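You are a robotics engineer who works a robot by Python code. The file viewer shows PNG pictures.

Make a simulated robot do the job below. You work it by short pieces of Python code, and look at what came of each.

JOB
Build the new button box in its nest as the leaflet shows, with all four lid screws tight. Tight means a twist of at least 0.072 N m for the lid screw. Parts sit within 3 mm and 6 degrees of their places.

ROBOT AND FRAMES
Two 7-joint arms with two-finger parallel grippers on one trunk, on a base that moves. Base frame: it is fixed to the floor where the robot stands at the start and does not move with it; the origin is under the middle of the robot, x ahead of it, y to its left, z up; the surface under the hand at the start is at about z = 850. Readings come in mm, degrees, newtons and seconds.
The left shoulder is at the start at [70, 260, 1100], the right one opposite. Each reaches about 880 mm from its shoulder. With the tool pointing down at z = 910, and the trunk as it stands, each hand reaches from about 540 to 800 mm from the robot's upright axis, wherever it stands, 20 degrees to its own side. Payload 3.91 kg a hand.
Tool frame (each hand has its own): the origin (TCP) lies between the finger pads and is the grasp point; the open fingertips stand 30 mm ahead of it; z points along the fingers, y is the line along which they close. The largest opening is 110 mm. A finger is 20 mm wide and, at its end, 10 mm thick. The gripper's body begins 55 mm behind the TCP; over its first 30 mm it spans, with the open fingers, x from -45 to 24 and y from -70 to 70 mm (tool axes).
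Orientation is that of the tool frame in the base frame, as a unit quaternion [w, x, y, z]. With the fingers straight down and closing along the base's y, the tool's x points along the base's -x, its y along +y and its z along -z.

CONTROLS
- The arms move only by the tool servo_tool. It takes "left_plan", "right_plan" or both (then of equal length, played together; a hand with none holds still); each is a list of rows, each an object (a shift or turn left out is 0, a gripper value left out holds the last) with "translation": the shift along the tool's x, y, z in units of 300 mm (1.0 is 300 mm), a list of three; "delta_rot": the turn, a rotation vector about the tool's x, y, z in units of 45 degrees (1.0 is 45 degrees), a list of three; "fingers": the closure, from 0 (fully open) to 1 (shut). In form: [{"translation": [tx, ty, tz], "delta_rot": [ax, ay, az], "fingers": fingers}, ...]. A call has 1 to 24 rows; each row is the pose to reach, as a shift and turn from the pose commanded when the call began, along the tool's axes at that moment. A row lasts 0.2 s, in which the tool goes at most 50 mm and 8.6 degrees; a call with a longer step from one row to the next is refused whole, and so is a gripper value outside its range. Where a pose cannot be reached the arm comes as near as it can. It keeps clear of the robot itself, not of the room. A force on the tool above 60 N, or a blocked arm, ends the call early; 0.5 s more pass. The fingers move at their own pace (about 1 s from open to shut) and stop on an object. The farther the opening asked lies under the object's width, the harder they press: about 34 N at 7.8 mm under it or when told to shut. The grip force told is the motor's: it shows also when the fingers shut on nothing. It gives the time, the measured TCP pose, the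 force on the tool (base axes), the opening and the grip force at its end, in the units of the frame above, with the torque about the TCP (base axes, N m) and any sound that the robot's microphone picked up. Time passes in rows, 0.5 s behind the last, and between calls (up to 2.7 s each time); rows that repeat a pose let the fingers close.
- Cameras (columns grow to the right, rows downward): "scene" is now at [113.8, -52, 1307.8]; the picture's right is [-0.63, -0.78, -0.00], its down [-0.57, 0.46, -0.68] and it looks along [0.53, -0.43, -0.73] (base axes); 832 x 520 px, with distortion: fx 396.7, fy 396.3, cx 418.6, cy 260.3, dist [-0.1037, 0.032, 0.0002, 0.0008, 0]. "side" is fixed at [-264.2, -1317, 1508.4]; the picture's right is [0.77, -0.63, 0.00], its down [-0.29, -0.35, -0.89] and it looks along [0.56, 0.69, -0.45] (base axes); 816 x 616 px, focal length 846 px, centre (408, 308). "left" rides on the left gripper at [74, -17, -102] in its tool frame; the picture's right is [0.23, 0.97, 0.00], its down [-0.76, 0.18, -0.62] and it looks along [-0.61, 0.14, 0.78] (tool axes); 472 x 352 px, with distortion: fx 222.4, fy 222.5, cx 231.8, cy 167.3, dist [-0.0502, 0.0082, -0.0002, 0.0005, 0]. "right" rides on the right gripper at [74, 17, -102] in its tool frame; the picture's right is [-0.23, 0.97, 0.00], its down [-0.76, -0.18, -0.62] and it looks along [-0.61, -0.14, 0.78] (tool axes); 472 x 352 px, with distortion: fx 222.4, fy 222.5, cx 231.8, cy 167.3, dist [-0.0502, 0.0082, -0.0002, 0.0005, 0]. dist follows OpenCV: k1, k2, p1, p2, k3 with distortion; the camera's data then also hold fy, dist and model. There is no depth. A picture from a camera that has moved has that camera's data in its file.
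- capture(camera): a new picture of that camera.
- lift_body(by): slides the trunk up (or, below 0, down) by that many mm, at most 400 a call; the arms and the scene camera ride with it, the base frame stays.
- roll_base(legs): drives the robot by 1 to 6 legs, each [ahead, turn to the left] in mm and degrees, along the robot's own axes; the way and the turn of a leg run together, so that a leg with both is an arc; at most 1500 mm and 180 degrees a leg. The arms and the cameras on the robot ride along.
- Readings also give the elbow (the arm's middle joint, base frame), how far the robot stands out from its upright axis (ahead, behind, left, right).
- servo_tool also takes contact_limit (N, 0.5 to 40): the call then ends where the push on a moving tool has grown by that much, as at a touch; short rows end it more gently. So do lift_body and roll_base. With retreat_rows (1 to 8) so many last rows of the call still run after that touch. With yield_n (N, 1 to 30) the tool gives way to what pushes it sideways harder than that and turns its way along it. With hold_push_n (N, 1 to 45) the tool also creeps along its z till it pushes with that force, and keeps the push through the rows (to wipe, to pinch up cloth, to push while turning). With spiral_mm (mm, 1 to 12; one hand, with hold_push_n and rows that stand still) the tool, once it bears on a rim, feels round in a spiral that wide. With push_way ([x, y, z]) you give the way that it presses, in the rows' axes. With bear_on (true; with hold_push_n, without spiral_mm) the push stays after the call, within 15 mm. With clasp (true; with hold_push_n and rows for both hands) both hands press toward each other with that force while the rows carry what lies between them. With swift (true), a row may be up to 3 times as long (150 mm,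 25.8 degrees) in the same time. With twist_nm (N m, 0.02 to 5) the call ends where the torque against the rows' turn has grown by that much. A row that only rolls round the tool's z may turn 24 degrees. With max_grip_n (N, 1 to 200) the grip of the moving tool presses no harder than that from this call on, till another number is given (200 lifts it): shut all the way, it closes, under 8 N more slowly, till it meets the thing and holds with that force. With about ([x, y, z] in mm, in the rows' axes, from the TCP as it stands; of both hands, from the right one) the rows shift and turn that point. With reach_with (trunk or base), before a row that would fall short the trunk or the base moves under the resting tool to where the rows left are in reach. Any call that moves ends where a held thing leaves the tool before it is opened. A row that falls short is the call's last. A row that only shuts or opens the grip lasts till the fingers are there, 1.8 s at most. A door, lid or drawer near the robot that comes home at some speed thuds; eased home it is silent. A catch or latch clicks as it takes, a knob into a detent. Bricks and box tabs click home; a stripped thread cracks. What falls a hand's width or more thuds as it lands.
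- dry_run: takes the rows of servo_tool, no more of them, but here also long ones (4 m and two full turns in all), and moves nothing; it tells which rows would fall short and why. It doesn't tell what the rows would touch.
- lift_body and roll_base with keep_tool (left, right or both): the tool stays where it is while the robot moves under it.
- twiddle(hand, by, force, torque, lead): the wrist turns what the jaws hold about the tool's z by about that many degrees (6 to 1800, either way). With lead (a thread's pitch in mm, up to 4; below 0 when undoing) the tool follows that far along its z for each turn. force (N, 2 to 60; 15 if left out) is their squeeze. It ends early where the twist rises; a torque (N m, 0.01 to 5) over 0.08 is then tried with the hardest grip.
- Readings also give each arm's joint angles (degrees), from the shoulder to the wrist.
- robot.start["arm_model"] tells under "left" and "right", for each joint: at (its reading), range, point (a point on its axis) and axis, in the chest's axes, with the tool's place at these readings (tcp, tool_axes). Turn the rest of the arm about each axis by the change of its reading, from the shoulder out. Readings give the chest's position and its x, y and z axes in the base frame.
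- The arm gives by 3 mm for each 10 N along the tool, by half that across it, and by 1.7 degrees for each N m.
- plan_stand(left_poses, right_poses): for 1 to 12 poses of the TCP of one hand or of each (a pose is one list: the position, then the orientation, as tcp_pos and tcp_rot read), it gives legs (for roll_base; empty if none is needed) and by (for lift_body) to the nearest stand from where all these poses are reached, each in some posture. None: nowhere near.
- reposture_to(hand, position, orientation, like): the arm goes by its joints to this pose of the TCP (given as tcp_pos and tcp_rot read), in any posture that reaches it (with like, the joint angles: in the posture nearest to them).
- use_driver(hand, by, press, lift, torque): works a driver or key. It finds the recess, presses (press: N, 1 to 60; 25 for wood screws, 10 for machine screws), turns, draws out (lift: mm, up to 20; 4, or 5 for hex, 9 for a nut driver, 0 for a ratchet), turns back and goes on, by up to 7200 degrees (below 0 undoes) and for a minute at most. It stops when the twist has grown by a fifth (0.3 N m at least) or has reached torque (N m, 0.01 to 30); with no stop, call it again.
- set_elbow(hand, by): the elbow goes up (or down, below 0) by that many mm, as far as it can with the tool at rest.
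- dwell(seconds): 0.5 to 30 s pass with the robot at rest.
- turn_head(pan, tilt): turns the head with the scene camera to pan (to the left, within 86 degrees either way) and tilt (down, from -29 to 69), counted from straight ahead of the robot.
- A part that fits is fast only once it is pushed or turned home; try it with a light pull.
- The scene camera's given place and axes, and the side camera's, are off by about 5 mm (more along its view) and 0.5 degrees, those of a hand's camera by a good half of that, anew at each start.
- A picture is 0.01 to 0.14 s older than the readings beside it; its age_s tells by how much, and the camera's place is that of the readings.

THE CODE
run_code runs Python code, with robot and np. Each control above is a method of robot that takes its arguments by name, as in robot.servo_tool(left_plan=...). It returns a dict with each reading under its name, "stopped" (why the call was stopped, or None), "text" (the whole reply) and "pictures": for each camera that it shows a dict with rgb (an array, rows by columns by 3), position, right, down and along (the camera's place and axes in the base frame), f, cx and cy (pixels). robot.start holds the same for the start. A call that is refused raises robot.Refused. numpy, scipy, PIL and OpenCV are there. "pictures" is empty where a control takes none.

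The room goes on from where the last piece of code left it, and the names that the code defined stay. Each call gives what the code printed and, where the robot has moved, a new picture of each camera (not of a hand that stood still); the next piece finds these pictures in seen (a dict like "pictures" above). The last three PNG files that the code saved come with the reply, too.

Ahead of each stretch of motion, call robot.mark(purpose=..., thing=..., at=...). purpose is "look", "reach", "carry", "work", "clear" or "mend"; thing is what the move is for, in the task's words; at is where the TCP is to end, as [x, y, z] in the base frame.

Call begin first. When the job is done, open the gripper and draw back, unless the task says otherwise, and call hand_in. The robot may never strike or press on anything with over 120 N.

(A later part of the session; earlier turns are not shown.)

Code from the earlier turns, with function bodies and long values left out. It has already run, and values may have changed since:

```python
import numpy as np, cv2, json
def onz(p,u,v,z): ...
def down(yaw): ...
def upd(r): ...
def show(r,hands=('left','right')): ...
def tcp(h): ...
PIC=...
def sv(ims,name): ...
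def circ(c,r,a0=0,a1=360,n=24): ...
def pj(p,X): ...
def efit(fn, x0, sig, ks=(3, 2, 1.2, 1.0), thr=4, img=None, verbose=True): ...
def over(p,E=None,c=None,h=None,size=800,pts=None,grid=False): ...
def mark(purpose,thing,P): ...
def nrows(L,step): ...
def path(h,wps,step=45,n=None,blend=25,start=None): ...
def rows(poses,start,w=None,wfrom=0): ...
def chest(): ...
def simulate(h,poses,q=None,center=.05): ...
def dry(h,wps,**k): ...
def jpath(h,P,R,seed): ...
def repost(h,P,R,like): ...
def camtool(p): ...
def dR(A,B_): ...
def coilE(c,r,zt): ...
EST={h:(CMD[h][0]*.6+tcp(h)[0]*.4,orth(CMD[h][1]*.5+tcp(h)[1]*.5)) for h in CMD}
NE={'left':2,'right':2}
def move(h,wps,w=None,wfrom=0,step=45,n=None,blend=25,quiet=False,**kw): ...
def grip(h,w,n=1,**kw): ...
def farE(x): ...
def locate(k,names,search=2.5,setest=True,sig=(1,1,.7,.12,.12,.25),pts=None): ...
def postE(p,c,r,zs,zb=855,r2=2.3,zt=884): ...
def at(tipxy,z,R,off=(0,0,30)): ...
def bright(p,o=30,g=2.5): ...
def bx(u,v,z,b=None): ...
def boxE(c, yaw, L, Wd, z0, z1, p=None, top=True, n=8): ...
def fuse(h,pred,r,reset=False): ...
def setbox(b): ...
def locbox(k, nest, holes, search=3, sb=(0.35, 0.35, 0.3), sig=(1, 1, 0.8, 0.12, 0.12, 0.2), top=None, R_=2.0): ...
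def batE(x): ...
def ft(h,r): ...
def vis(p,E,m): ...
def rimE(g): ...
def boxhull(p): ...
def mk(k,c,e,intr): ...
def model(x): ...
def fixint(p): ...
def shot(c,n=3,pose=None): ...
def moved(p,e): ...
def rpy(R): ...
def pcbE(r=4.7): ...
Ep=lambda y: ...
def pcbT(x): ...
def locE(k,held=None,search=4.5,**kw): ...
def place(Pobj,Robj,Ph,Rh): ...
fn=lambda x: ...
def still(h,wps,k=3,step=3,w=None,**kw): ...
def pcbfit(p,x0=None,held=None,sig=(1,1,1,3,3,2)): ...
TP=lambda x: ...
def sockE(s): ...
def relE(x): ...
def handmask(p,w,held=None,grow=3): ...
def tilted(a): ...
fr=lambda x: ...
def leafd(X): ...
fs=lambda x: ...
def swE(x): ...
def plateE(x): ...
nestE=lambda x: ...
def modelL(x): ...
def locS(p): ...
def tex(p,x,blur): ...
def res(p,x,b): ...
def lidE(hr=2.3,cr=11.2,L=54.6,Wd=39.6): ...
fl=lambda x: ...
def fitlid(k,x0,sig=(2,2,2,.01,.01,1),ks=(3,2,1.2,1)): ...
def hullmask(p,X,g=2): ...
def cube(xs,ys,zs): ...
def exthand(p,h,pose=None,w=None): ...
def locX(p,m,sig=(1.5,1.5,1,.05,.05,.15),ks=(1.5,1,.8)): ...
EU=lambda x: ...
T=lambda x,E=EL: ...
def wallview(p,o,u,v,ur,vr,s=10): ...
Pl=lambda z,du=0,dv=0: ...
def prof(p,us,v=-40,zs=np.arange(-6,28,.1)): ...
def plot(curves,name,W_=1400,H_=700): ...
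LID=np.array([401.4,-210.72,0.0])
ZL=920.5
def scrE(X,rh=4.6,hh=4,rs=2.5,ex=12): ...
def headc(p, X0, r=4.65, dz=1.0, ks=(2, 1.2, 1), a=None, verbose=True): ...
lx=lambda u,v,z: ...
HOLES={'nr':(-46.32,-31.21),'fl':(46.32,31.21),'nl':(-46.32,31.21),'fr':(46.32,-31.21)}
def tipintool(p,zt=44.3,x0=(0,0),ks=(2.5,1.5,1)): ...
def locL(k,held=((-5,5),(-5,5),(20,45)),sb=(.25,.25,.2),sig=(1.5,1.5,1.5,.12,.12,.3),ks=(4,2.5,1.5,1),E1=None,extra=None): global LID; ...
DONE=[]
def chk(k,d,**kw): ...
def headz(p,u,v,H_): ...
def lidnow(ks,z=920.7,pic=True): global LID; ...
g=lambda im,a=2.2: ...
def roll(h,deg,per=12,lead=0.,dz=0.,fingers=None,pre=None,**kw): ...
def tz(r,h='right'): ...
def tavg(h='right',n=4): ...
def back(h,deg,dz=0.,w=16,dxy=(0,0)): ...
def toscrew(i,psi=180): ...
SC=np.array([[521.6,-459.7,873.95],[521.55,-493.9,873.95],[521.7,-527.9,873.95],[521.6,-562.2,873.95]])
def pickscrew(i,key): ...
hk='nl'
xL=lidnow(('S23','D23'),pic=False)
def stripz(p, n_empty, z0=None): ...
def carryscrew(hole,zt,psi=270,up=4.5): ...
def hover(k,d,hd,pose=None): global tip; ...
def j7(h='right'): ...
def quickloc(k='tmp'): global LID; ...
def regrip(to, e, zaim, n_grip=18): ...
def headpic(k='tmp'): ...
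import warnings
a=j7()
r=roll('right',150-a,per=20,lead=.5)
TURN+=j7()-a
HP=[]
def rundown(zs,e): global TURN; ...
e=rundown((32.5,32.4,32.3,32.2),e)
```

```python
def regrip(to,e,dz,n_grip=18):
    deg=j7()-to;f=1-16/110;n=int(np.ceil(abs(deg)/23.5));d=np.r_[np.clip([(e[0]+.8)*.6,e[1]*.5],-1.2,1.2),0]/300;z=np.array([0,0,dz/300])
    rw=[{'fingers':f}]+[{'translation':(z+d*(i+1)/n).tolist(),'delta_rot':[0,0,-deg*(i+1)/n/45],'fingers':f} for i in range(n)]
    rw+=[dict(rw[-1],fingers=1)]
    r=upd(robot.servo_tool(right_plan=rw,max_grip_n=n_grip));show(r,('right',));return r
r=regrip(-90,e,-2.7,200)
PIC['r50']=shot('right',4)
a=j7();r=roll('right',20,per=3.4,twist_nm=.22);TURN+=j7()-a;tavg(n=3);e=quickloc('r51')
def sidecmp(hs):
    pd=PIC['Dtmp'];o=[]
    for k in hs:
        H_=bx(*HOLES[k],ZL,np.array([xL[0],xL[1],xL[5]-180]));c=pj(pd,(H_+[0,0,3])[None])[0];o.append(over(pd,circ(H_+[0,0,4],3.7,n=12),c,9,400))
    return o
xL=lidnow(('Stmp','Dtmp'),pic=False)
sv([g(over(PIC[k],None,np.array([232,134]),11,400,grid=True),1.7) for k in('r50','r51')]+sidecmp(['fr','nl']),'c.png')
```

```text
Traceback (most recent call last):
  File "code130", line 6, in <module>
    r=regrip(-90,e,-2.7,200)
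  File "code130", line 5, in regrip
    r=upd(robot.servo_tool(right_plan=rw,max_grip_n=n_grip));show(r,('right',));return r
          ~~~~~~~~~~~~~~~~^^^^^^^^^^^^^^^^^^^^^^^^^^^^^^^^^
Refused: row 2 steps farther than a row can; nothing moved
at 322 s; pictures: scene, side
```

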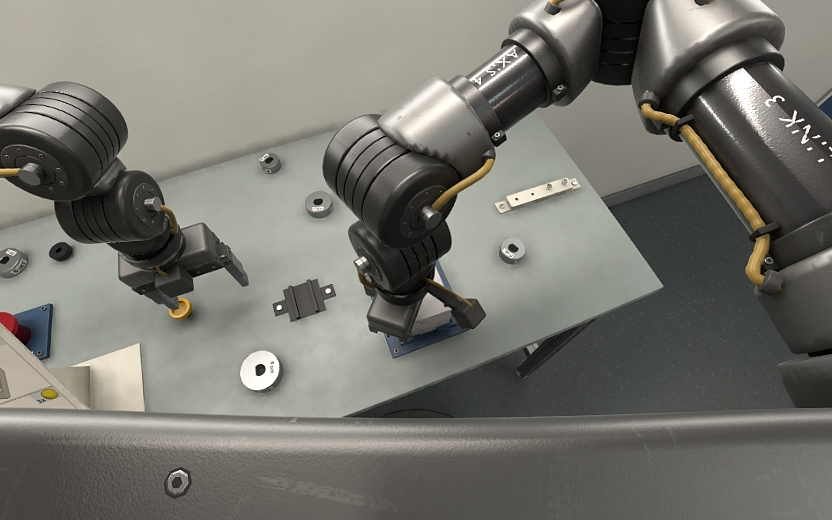

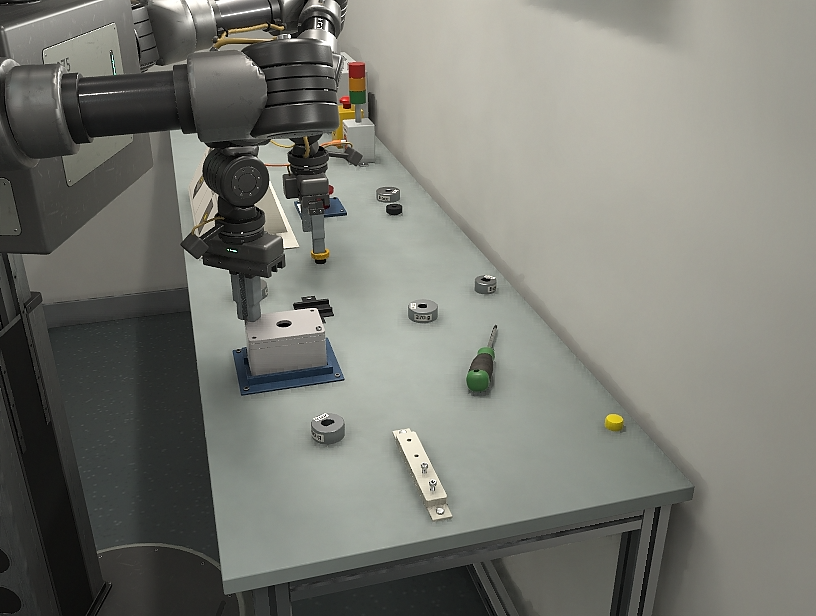

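```python
def regrip(to,e,dz,n_grip=18):
    deg=j7()-to;f=1-16/110;n=int(np.ceil(abs(deg)/23.5));d=np.r_[np.clip([(e[0]+.8)*.6,e[1]*.5],-1.2,1.2),0]/300;z=np.array([0,0,dz/300])
    rw=[{'fingers':f}]+([{'translation':z.tolist()}] if abs(dz)>.6 else [])
    rw+=[{'translation':((z if abs(dz)>.6 else z*(i+1)/n)+d*(i+1)/n).tolist(),'delta_rot':[0,0,-deg*(i+1)/n/45],'fingers':f} for i in range(n)]
    rw+=[dict(rw[-1],fingers=1)]
    r=upd(robot.servo_tool(right_plan=rw,max_grip_n=n_grip));show(r,('right',));return r
r=regrip(-10,e,-2.7,200)
PIC['r50']=shot('right',4)
a=j7();r=roll('right',20,per=3.4,twist_nm=.22);TURN+=j7()-a;tavg(n=3);e=quickloc('r51')
def sidecmp(hs):
    pd=PIC['Dtmp'];o=[]
    for k in hs:
        H_=bx(*HOLES[k],ZL,np.array([xL[0],xL[1],xL[5]-180]));c=pj(pd,(H_+[0,0,3])[None])[0];o.append(over(pd,circ(H_+[0,0,4],3.7,n=12),c,9,400))
    return o
H_=lx(*HOLES[hk],ZL)
sv([g(over(PIC[k],None,np.array([232,134]),11,400,grid=True),1.7) for k in('r50','r51')]+[g(over(PIC['r51'],circ(H_+[0,0,4],3.7,n=16),np.array([232,134]),11,400),1.7)],'c.png')
```

```text
t 326.2 stopped: None chest [24.4, -98.5, 1279.5]
  right [ 357.39 -179.53  951.5 ] rpy [0.23, -0.01, -152.82] F [-0.18 -0.08  0.  ] T [0.02, 0.02, 0.01] w 7.8 gf 33.9 q [100, -12, -115, 121, -62, -4, -9]
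   right joints allow a turn about the tool's z of : [180.0, -160.0]
t 327.8 stopped: None chest [24.3, -98.7, 1279.3]
  right [ 359.09 -179.67  952.4 ] rpy [-0.11, -0.02, -172.7] F [-0.8  -0.67 -0.1 ] T [0.01, 0.04, 0.06] w 7.4 gf 34.1 q [100, -12, -114, 121, -63, -5, 11]
   right joints allow a turn about the tool's z of : [160.0, -180.0]
   rolled 19.6 tz 0.06
   torques z [0.06, 0.04, -0.01, 0.0] mean [0.008, 0.02, 0.023] F [-0.63 -0.5   0.14]
   hole in tool [-2.49 -0.49 32.15] LID [ 403.27 -211.23   -1.14]
at 329 s; pictures: scene, right, side, c.png
```

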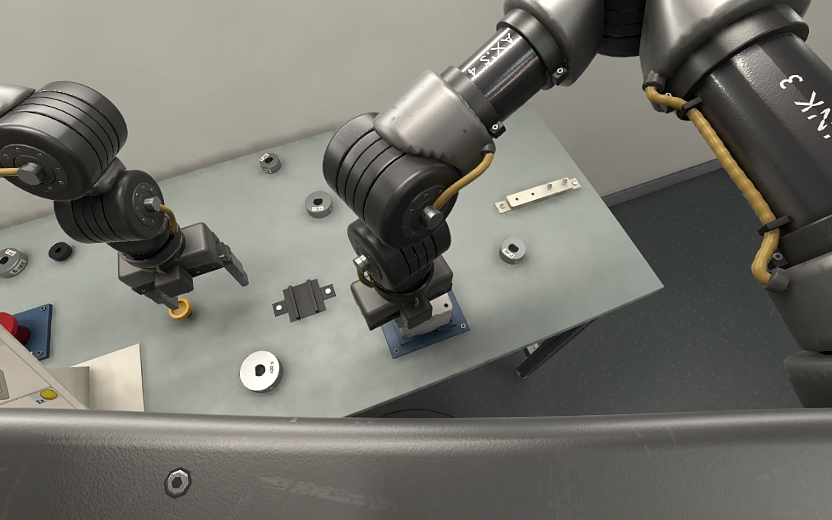

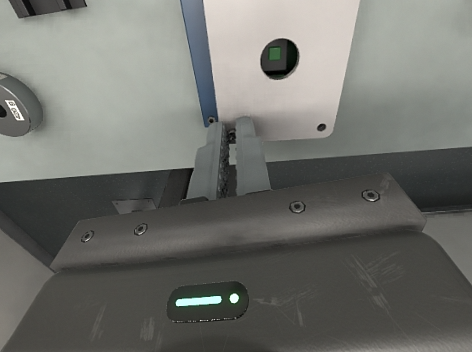

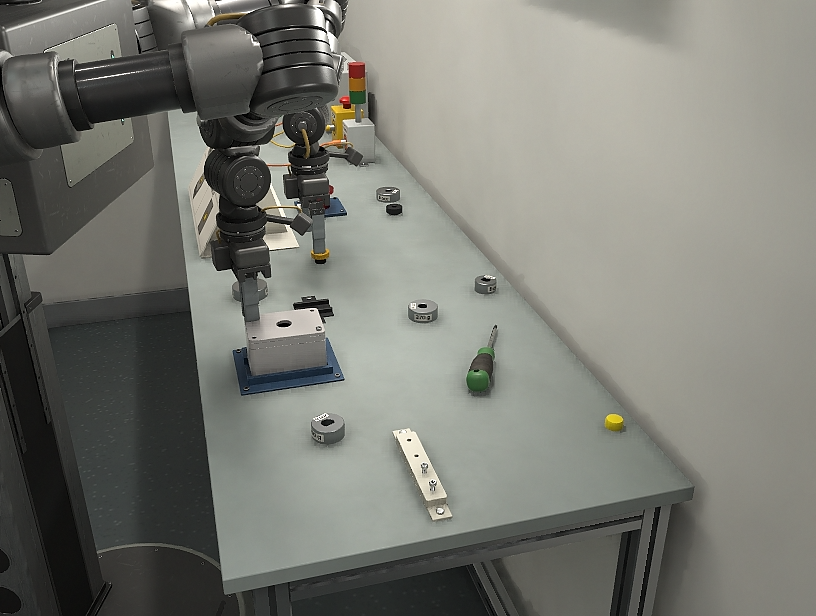

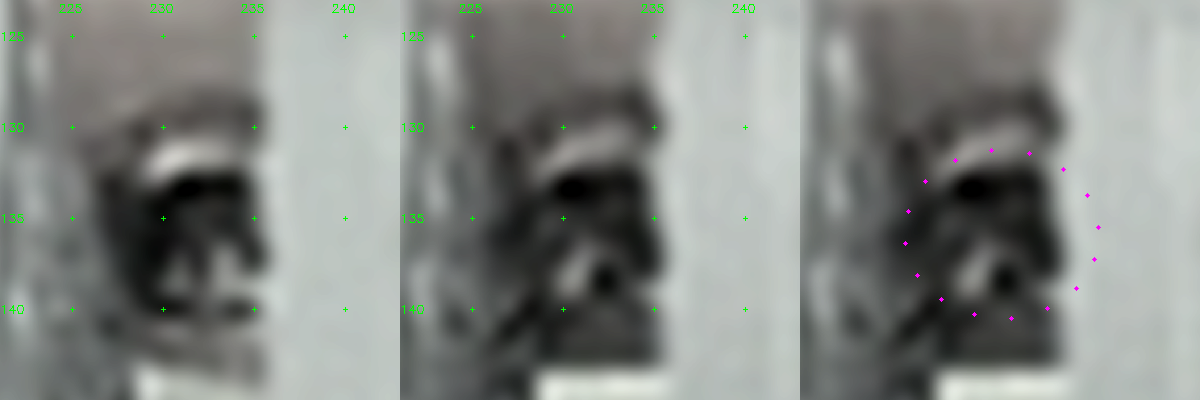

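```python
a=j7();r=roll('right',96,per=4,twist_nm=.125);TURN+=j7()-a;tavg(n=2);e=quickloc('r52');H_=lx(*HOLES[hk],ZL)
sv([g(over(PIC[k],None,np.array([232,134]),11,400,grid=True),1.5) for k in('r51','r52')]+[g(over(PIC['r52'],circ(H_+[0,0,4],3.7,n=16),np.array([232,134]),11,400),1.5)],'c.png')
```

```text
t 331.4 stopped: stopped in row 5 (right hand): the torque grew by the amount asked; the commanded pose is now the measured one chest [24.3, -98.7, 1279.2]
  right [ 359.06 -180.11  952.2 ] rpy [-0.11, -0.03, 172.08] F [-0.34 -1.24  0.7 ] T [0.01, -0.01, -0.03] w 7.7 gf 33.9 q [99, -11, -113, 121, -64, -5, 26]
   right joints allow a turn about the tool's z of : [140.0, -200.0]
   stopped in row 5 (right hand) : the torque grew by the amount asked; the commanded pose is now the measured one
   rolled 14.9 tz -0.03
   torques z [-0.03, -0.03, 0.01] mean [0.007, -0.003, -0.017] F [-0.42 -1.15  0.3 ]
   hole in tool [-2.61 -0.56 32.05] LID [ 403.81 -210.67   -0.08]
at 332 s; pictures: scene, right, side, c.png
```

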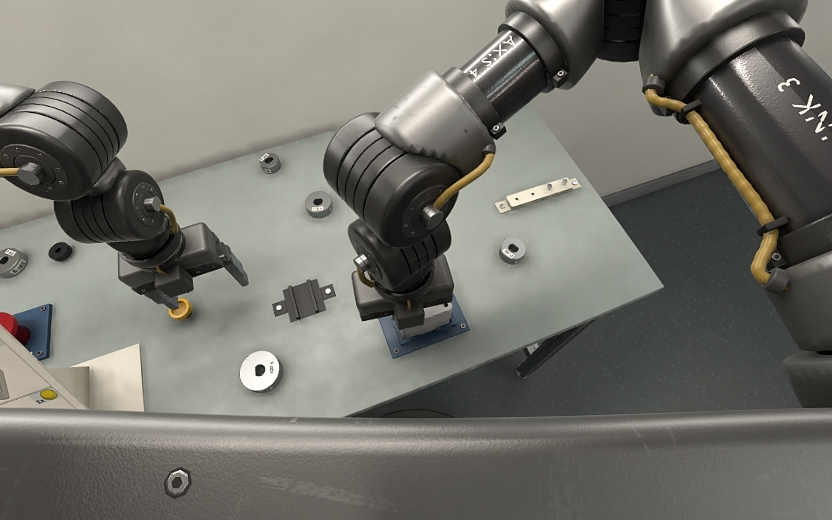

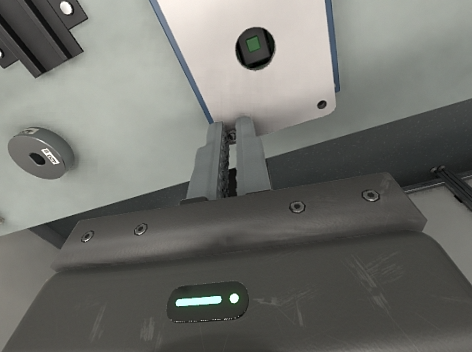

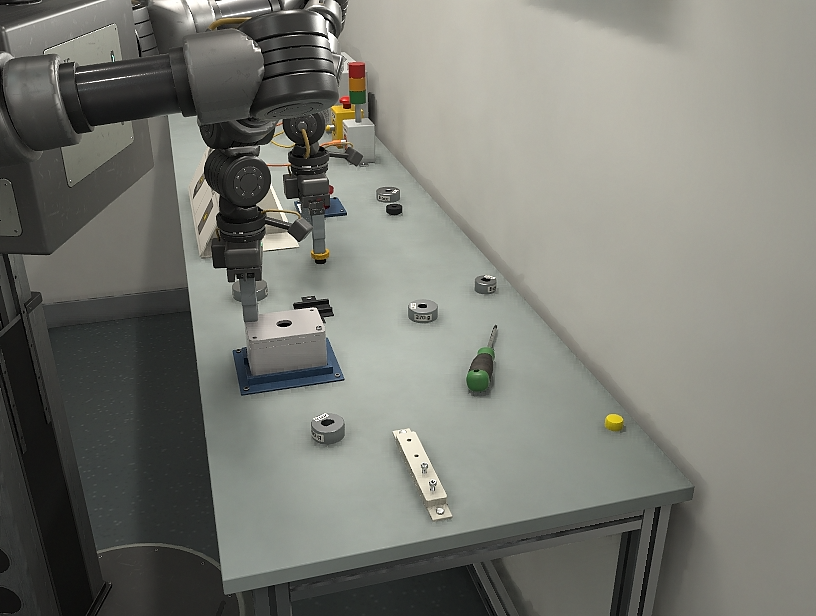

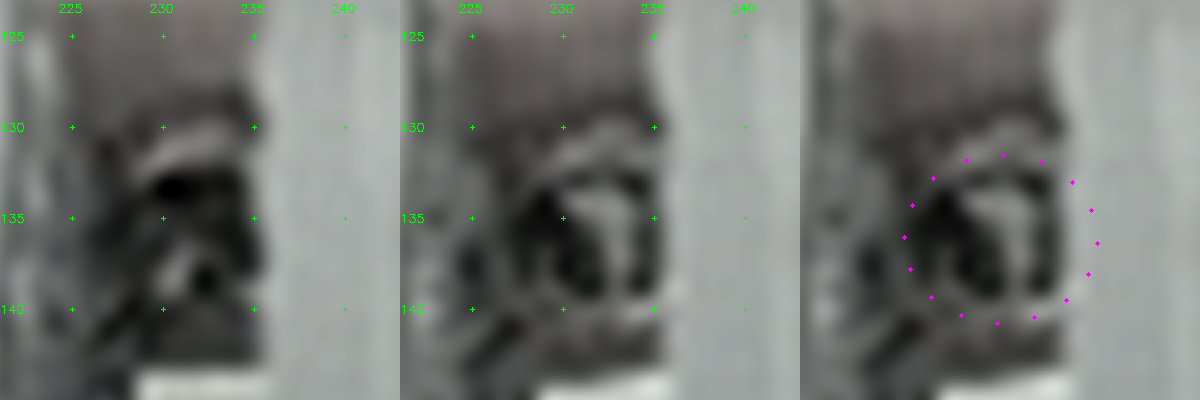

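```python
a=j7();r=roll('right',7,per=2.5,twist_nm=.21);TURN+=j7()-a;tavg(n=3);e=quickloc('r53');H_=lx(*HOLES[hk],ZL)
sv([g(over(PIC[k],None,np.array([232,134]),11,400,grid=True),1.5) for k in('r52','r53')]+[g(over(PIC['r53'],circ(H_+[0,0,4],3.7,n=16),np.array([232,134]),11,400),1.5)],'c.png')
```

```text
t 333.5 stopped: None chest [24.0, -98.8, 1278.5]
  right [ 359.06 -180.11  952.6 ] rpy [-0.11, -0.04, 165.48] F [ 0.71 -0.89 -0.7 ] T [-0.02, -0.02, 0.0] w 8.1 gf 33.8 q [99, -11, -113, 121, -65, -5, 33]
   right joints allow a turn about the tool's z of : [140.0, -200.0]
   rolled 6.9 tz 0.0
   torques z [0.0, 0.01, 0.02, 0.03] mean [-0.053, -0.023, 0.015] F [ 1.26 -1.39 -0.02]
   hole in tool [-2.79 -0.58 32.09] LID [ 403.02 -211.4    -0.97]
at 335 s; pictures: scene, right, side, c.png
```

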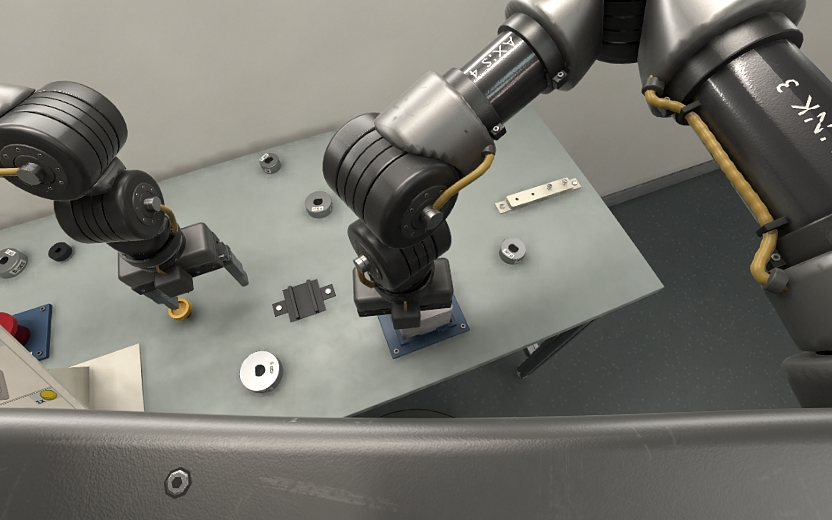

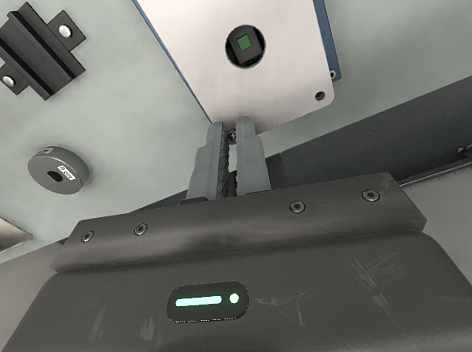

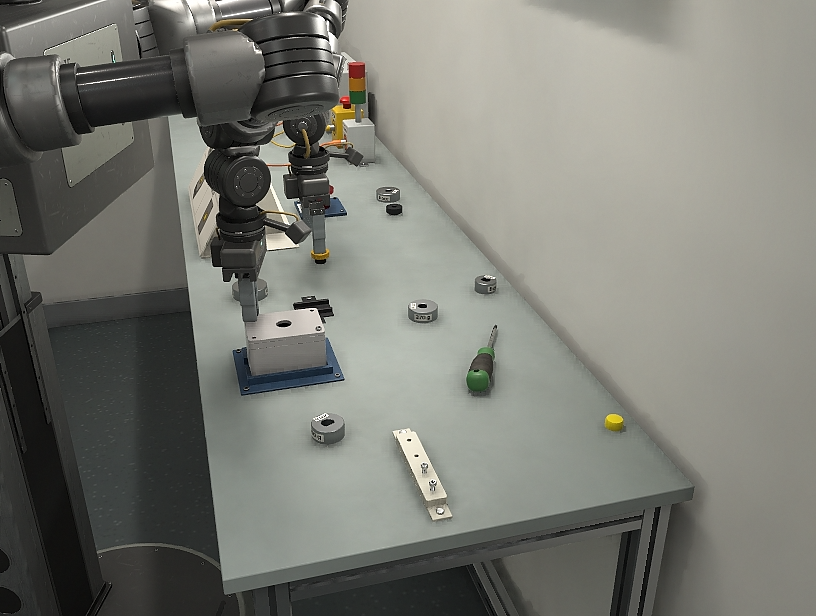

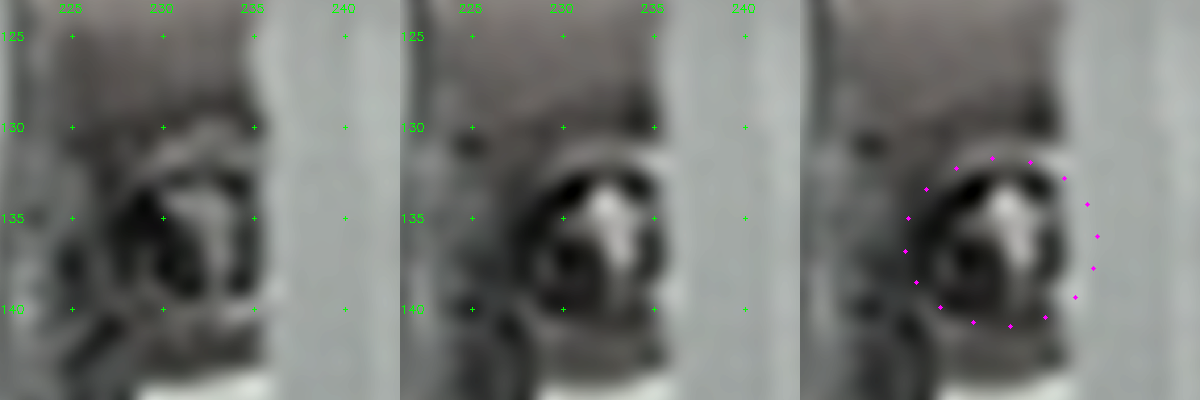

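```python
def steps(nmax=12,d=4,goal=.21):
    global TURN
    v=[]
    for i in range(nmax):
        r=upd(robot.servo_tool(right_plan=[{'delta_rot':[0,0,d/45]}]));TURN+=d;v.append(r['right_torque'][2])
        print(round(j7()),'tz',v[-1],'w',r['right_gripper_width'],'gf',r['right_finger_force'],'F',r['right_contact_force'],r.get('heard',''))
        if 'heard' in r or (len(v)>1 and v[-1]+v[-2]>=goal) or j7()>160: break
    EST['right']=tcp('right');return v
v=steps();tavg(n=2);e=quickloc('r54');H_=lx(*HOLES[hk],ZL)
sv([g(over(PIC[k],None,np.array([232,134]),11,400,grid=True),1.5) for k in('r53','r54')]+[g(over(PIC['r54'],circ(H_+[0,0,4],3.7,n=16),np.array([232,134]),11,400),1.5)],'c.png')
```

```text
37 tz 0.03 w 7.7 gf 34.3 F [-0.6, -0.4, 0.7] 
41 tz 0.08 w 7.7 gf 34.2 F [-0.7, -1.6, 1.2] 
45 tz 0.09 w 7.7 gf 34.4 F [-1.4, -1.0, -0.1] 
49 tz 0.1 w 7.7 gf 33.5 F [-1.1, -0.9, 0.5] 
53 tz 0.1 w 7.7 gf 33.7 F [-2.1, -1.4, -0.1] 
57 tz 0.09 w 7.6 gf 33.4 F [-0.1, -3.2, -0.3] 
61 tz 0.08 w 7.6 gf 34.6 F [-1.0, -3.8, 1.7] 
64 tz 0.16 w 7.6 gf 34.1 F [-2.1, -2.5, 0.9] 
   torques z [0.16, 0.16, 0.13] mean [-0.117, 0.083, 0.15] F [-1.15 -3.31  1.32]
   hole in tool [-3.08 -0.51 32.44] LID [ 403.1  -210.85   -0.97]
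at 340 s; pictures: scene, right, side, c.png
```

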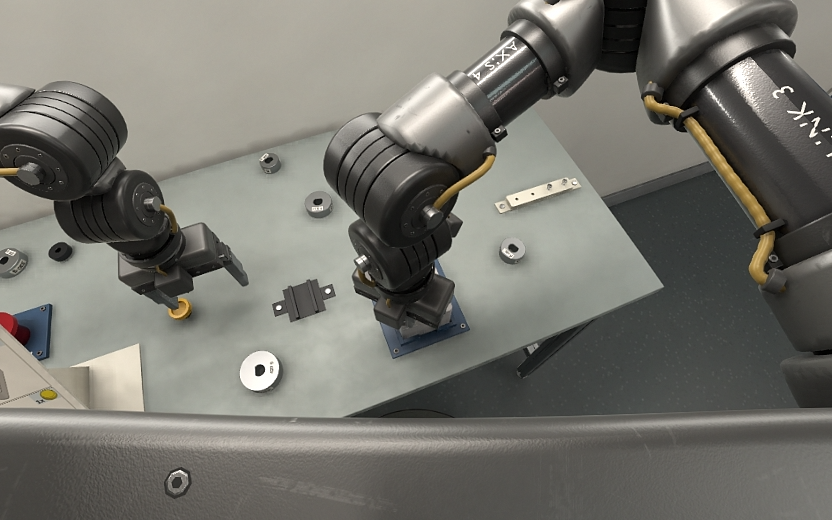

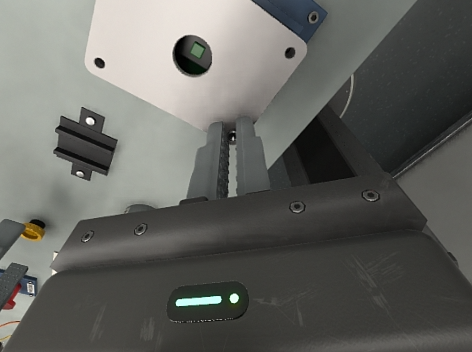

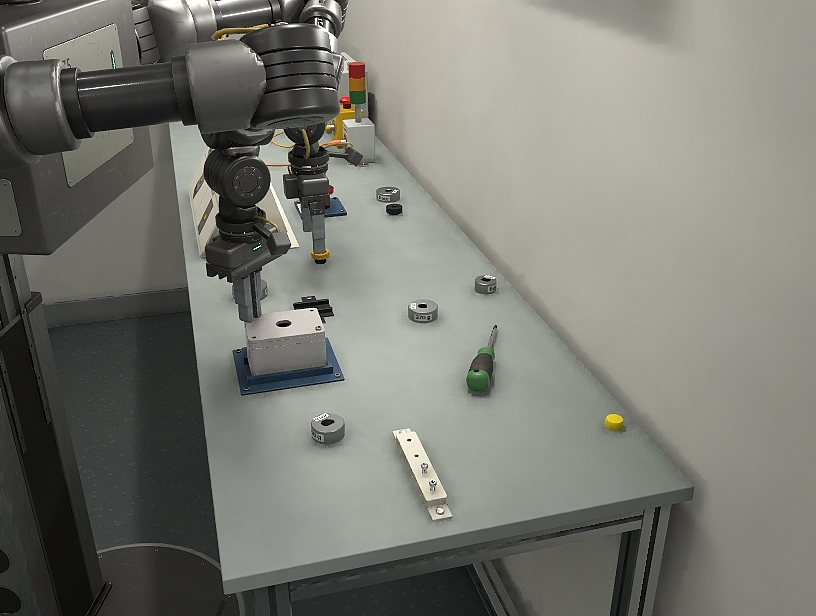

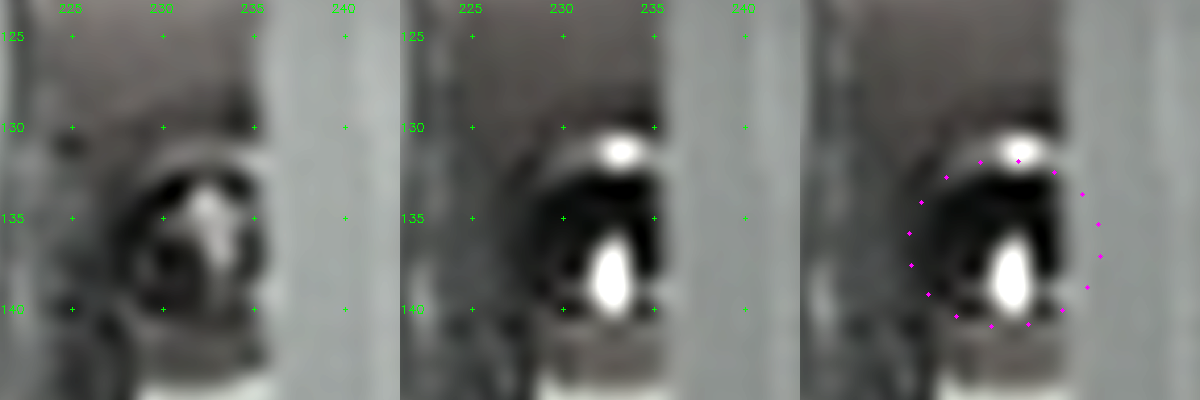

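```python
DONE.append('nl')
p=PIC['r44'];STR=[]
for uv in((161.5,129.3),(356,87.5)):
    X=onz(p,*uv,853);x=efit(lambda x:[(p,circ([x[0],x[1],853],x[2],n=16))],[X[0],X[1],4.5],[3,3,.5],ks=(2,1.2,1));STR.append(circ([x[0],x[1],853],x[2],n=16))
def toscrew(i,psi=180):
    P,R=EST['right'];Rg=down(psi);Pg=at(SC[i][:2],SC[i][2]+10,Rg,(-.5,0,26.25))
    mark('clear','lid screw',P+[0,0,20])
    r=upd(robot.servo_tool(right_plan=[{'fingers':1-18/110}]))
    if 'heard' in r: print(r['heard'])
    mark('reach','lid screw',Pg-[0,0,10]);EST['right']=tcp('right');NE['right']=1;P,R=EST['right']
    r=move('right',[(P+[0,0,24],R),(np.r_[P[:2]*.45+Pg[:2]*.55,P[2]+22],Rg),(Pg+[0,0,20],Rg),(Pg,Rg)],blend=16)
    return r
r=toscrew(2)
PIC['r55']=shot('right',4);q,E=stripz(PIC['r55'],2);EST['right']=q['tcp'];NE['right']=5;print(q['tcp'][0])
sv([over(q,np.vstack([E,circ(SC[2],2.72,n=12)]),size=1000)[280:720]],'c.png')
hk='fl';xL=lidnow(('Stmp','Dtmp'),pic=False);sv(sidecmp(['fr','nl'])+[over(PIC['Dtmp'],None,np.array([286,335]),55,400)],'b.png')
```

```text
fit [520.61, -429.88, 4.76] sd [0.12, 0.12, 0.09] n [(16, 16)] med px 0.13
fit [521.04, -592.03, 4.25] sd [0.1, 0.11, 0.07] n [(16, 16)] med px 0.13
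t 344.1 stopped: None chest [24.6, -99.5, 1281.2]
  right [ 518.44 -527.27  911.4 ] rpy [-0.34, -0.07, 179.75] F [-0.47 -0.42 -0.6 ] T [-0.02, 0.01, 0.0] w 17.2 gf 0.1 q [95, 23, -126, 80, -57, 11, -52]
   right joints allow a turn about the tool's z of : [230.0, -130.0]
    read-aim [-3.76  0.63  1.2 ] est [ 520.32 -527.58  910.8 ]
fit [-1.43, 0.8, 1.3, -0.13, -0.03, 0.1] sd [0.13, 0.14, 0.16, 0.12, 0.1, 0.07] n [(75, 76)] med px 0.15
[ 518.89 -526.79  912.1 ]
fit [0.64, -0.69, 2.09, 0.01, 0.0, -0.01] sd [0.56, 0.59, 0.86, 0.05, 0.05, 0.08] n [(60, 61)] med px 0.13
fit [402.48, -211.42, 920.77, -0.15, 0.01, 179.06] sd [0.1, 0.09, 0.1, 0.17, 0.18, 0.17] n [(64, 64), (61, 63)] med px 0.22
LID [ 402.48 -211.42   -0.94] top 920.77
at 344 s; pictures: scene, right, side, c.png, b.png
```

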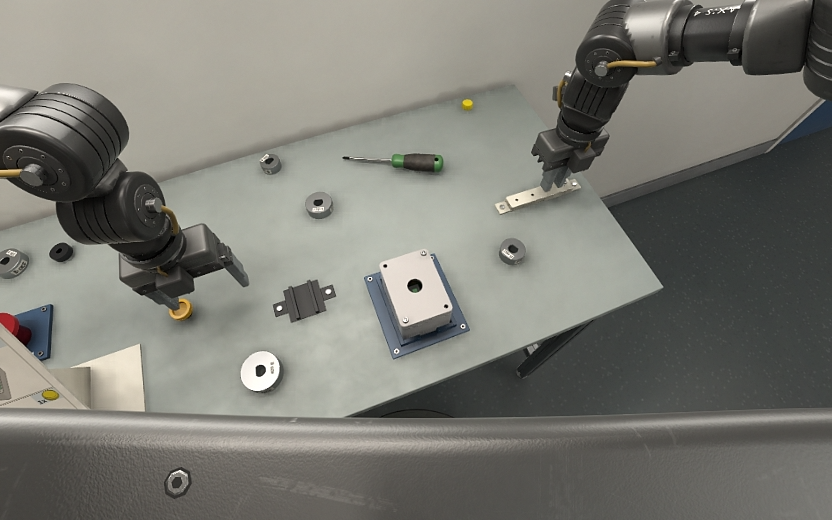

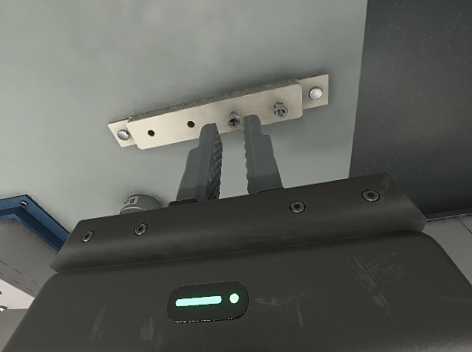

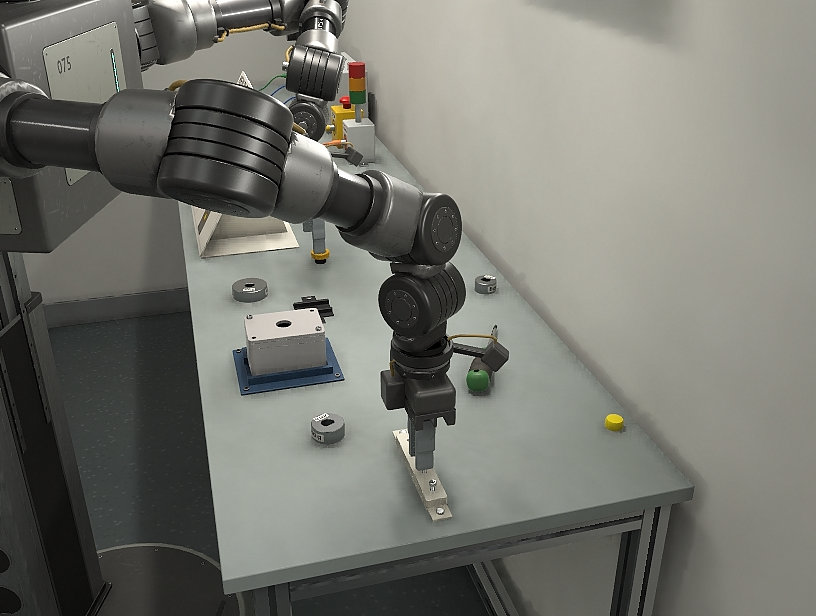

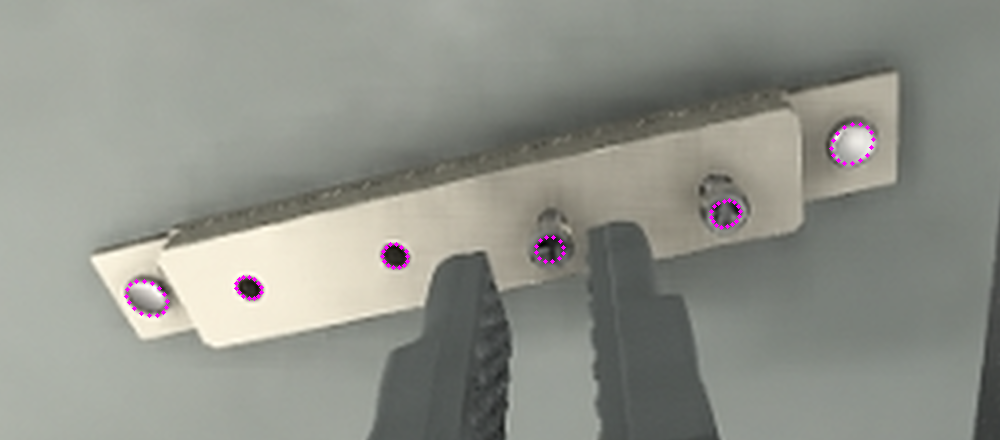

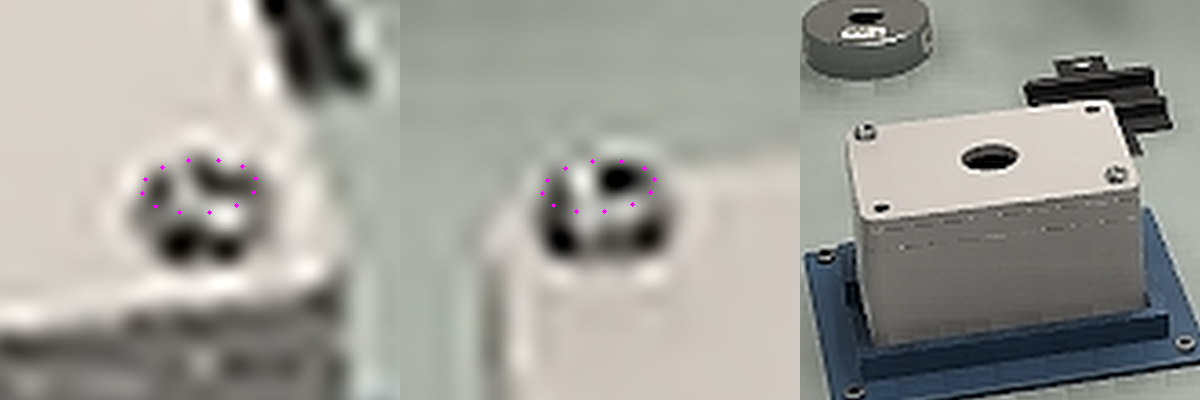

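```python
pickscrew(2,'r56');q,E=stripz(PIC['r56'],2);P,R=q['tcp'];hd=R.T@(SC[2]-P);print('head in tool',hd);EST['right']=q['tcp']
LID=LID+[0,-1.5,0]
carryscrew(hk,hd[2]+21.0)
e=hover('r57','D27',hd)
```

```text
t 345.2 stopped: None chest [24.5, -99.8, 1281.2]
  right [ 523.14 -529.05  898.1 ] rpy [-0.34, -0.07, 179.63] F [-0.03  0.32  0.4 ] T [-0.02, -0.01, 0.0] w 17.2 gf 0.1 q [94, 22, -127, 78, -56, 11, -53]
   right joints allow a turn about the tool's z of : [240.0, -130.0]
    read-aim [ 0.94 -1.15 -2.4 ] est [ 522.39 -528.13  900.02]
t 346.1 stopped: None chest [24.4, -99.7, 1281.2]
  right [ 523.49 -529.11  897.8 ] rpy [-0.2, -0.16, 179.63] F [ 0.33 -0.51  0.6 ] T [0.05, 0.04, 0.0] w 8.1 gf 24.9 q [94, 22, -127, 77, -56, 11, -53]
   left_mean force : [0.1, 0.02, 0.09]
   right_mean force : [0.03, -0.1, 0.28]
   right joints allow a turn about the tool's z of : [240.0, -130.0]
fit [1.43, -0.97, -0.95, -0.07, -0.0, -0.01] sd [0.11, 0.1, 0.14, 0.09, 0.1, 0.06] n [(75, 76)] med px 0.14
head in tool [-2.11 -1.2  25.12]
t 349.6 stopped: None chest [24.4, -98.9, 1278.4]
  right [ 449.38 -180.58  971.2 ] rpy [0.13, 0.19, -90.27] F [-0.29 -0.34  0.4 ] T [0.0, 0.02, 0.02] w 8.1 gf 24.5 q [106, -12, -118, 104, -56, 7, -86]
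   right joints allow a turn about the tool's z of : [260.0, -90.0]
fit [-1.78, -0.77, -0.23, 0.03, 0.05, 0.05, -0.26, 0.15, -0.04] sd [0.27, 0.22, 0.35, 0.11, 0.12, 0.08, 0.26, 0.19, 0.16] n [(74, 78)] med px 0.15
   tcp [ 447.6  -181.35  970.97] rpy [  0.08   0.22 -90.22] LID [ 402.22 -212.77   -0.98]
tip [-2.11 -1.2  46.12] tip-hole [-2.62 -0.93  4.34]
at 350 s; pictures: scene, right, side, b.png
```

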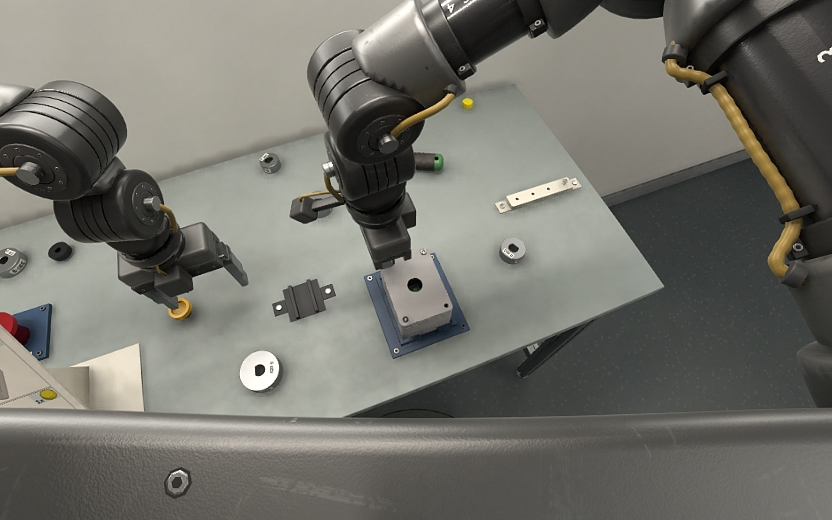

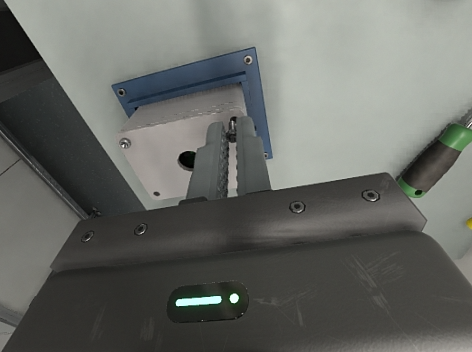

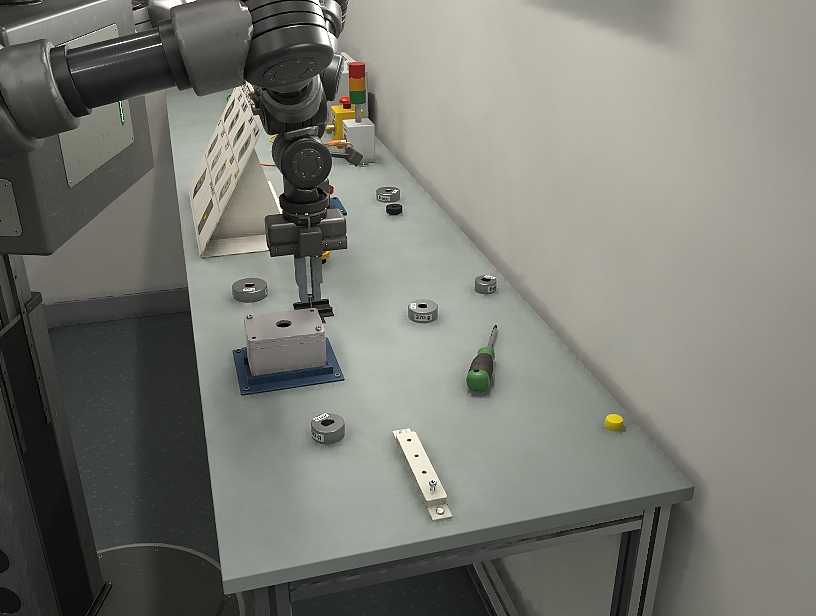

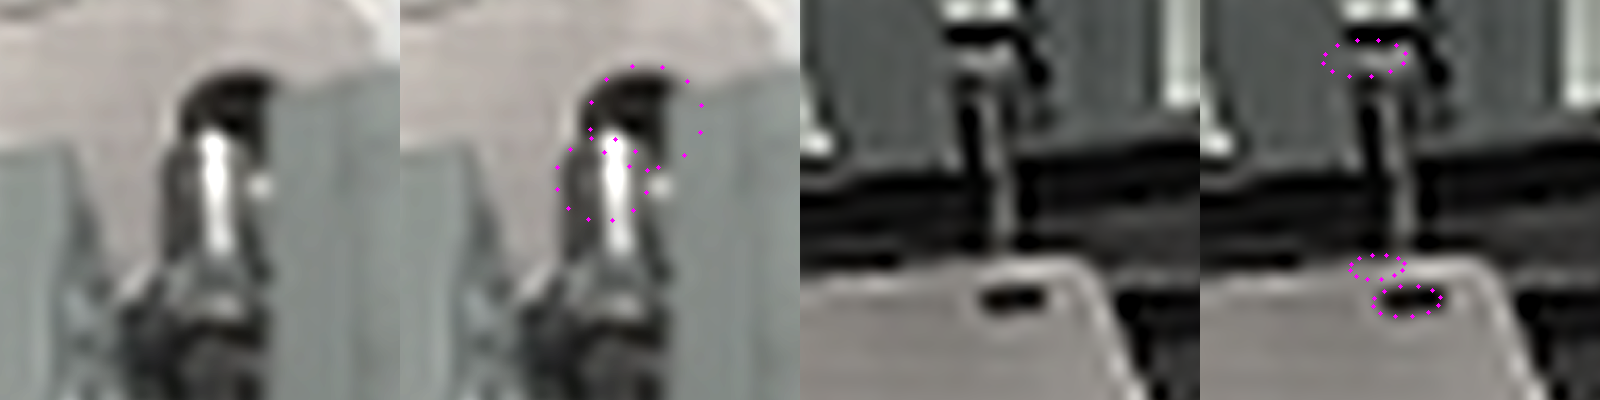

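```python
hd=np.array([-1.7,-.7,25.1]);P,R=EST['right'];Rt=down(270)
r=move('right',[(P+[1.5,.25,-1.4],Rt)],n=2)
e=hover('r58','D28',hd,EST['right'])
```

```text
t 350.4 stopped: None chest [24.7, -98.6, 1278.3]
  right [ 450.74 -180.21  968.5 ] rpy [-0.19, -0.29, -89.7] F [-0.13 -0.71  0.  ] T [0.01, 0.02, -0.01] w 8.1 gf 24.3 q [106, -12, -118, 103, -56, 8, -87]
   right joints allow a turn about the tool's z of : [260.0, -90.0]
    read-aim [ 1.64  0.89 -1.07] est [ 449.43 -180.93  969.35]
fit [0.51, -0.87, 1.17, -0.02, 0.07, 0.36, -0.4, -0.53, 0.0] sd [0.3, 0.23, 0.38, 0.11, 0.13, 0.09, 0.28, 0.2, 0.18] n [(75, 80)] med px 0.19
   tcp [ 449.93 -181.8   970.52] rpy [ -0.11  -0.08 -89.58] LID [ 401.82 -213.31   -0.98]
tip [-1.7 -0.7 46.1] tip-hole [ 0.48 -0.68  3.93]
at 350 s; pictures: scene, side, b.png
```

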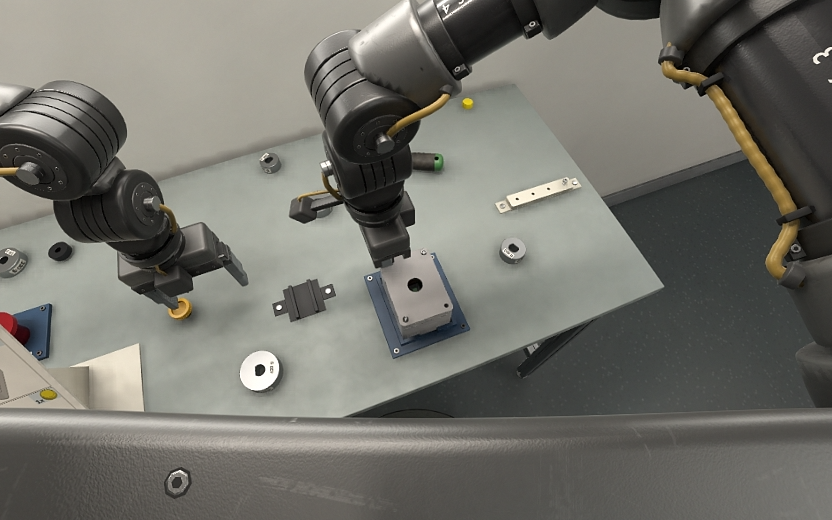

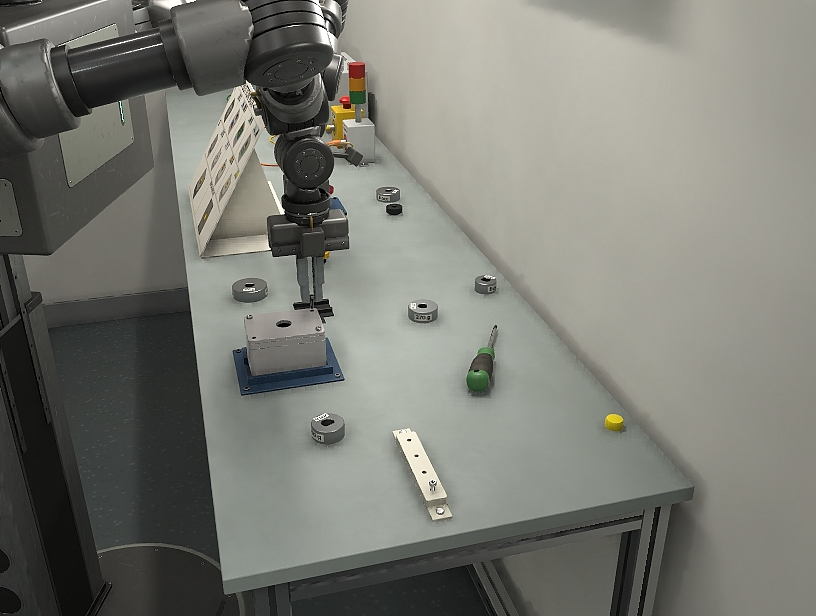

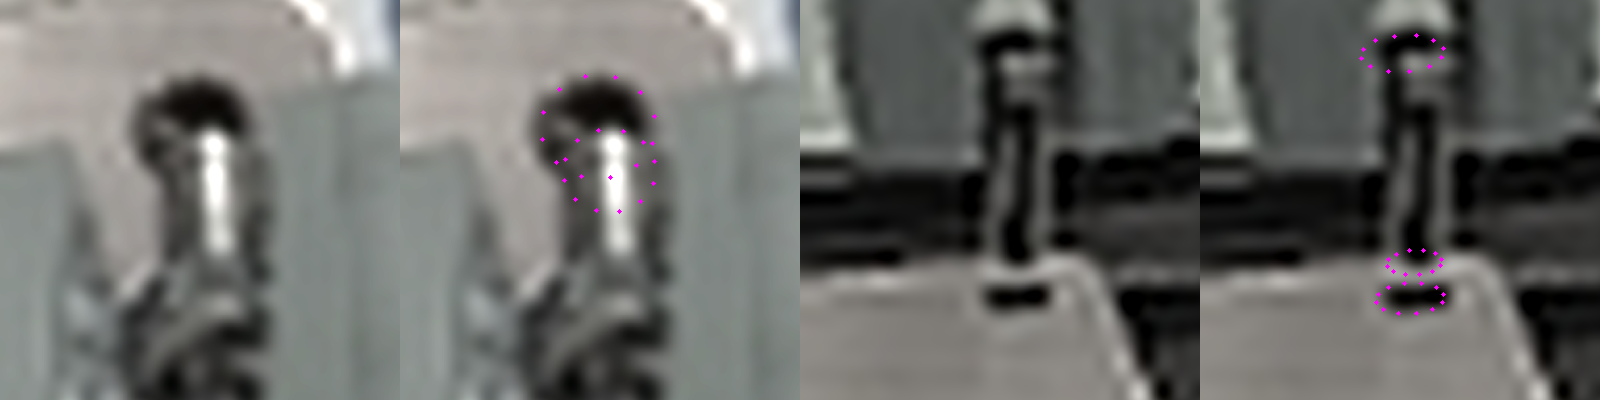

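```python
P,R=EST['right']
r=move('right',[(P+[-.35,.45,-2],Rt),(P+[-.4,.45,-6],Rt),(P+[-.9,.45,-20],Rt)],step=3.5,blend=1,contact_limit=3)
e=chk('r59','D29',sb=(.6,.6,.5))
```

```text
t 352.5 stopped: stopped in row 7 (right hand): the force on the tool changed by as much as was asked; the commanded pose now lies on the row's line, as far along as the tool got chest [24.3, -98.7, 1278.3]
  right [ 450.37 -180.37  953.1 ] rpy [-0.09, -0.35, -90.11] F [-0.16  0.37  0.7 ] T [0.02, -0.02, 0.03] w 8.1 gf 24.0 q [103, -13, -120, 102, -56, 6, -87]
   right joints allow a turn about the tool's z of : [260.0, -90.0]
   stopped in row 7 (right hand) : the force on the tool changed by as much as was asked; the commanded pose now lies on the row's line, as far along as the tool got
    read-aim [1.34 0.98 2.58] est [ 450.37 -180.37  953.1 ]
fit [-1.35, -0.35, -0.22, 0.02, 0.05, -0.0, 0.26, -0.01, 0.22] sd [0.24, 0.22, 0.36, 0.11, 0.12, 0.08, 0.29, 0.2, 0.31] n [(62, 65)] med px 0.24
   tcp [ 449.03 -180.72  952.88] rpy [ -0.14  -0.34 -90.11] LID [ 402.08 -213.32   -0.76]
hole in tool [-1.82 -0.13 32.4 ]
at 352 s; pictures: scene, right, side, b.png
```

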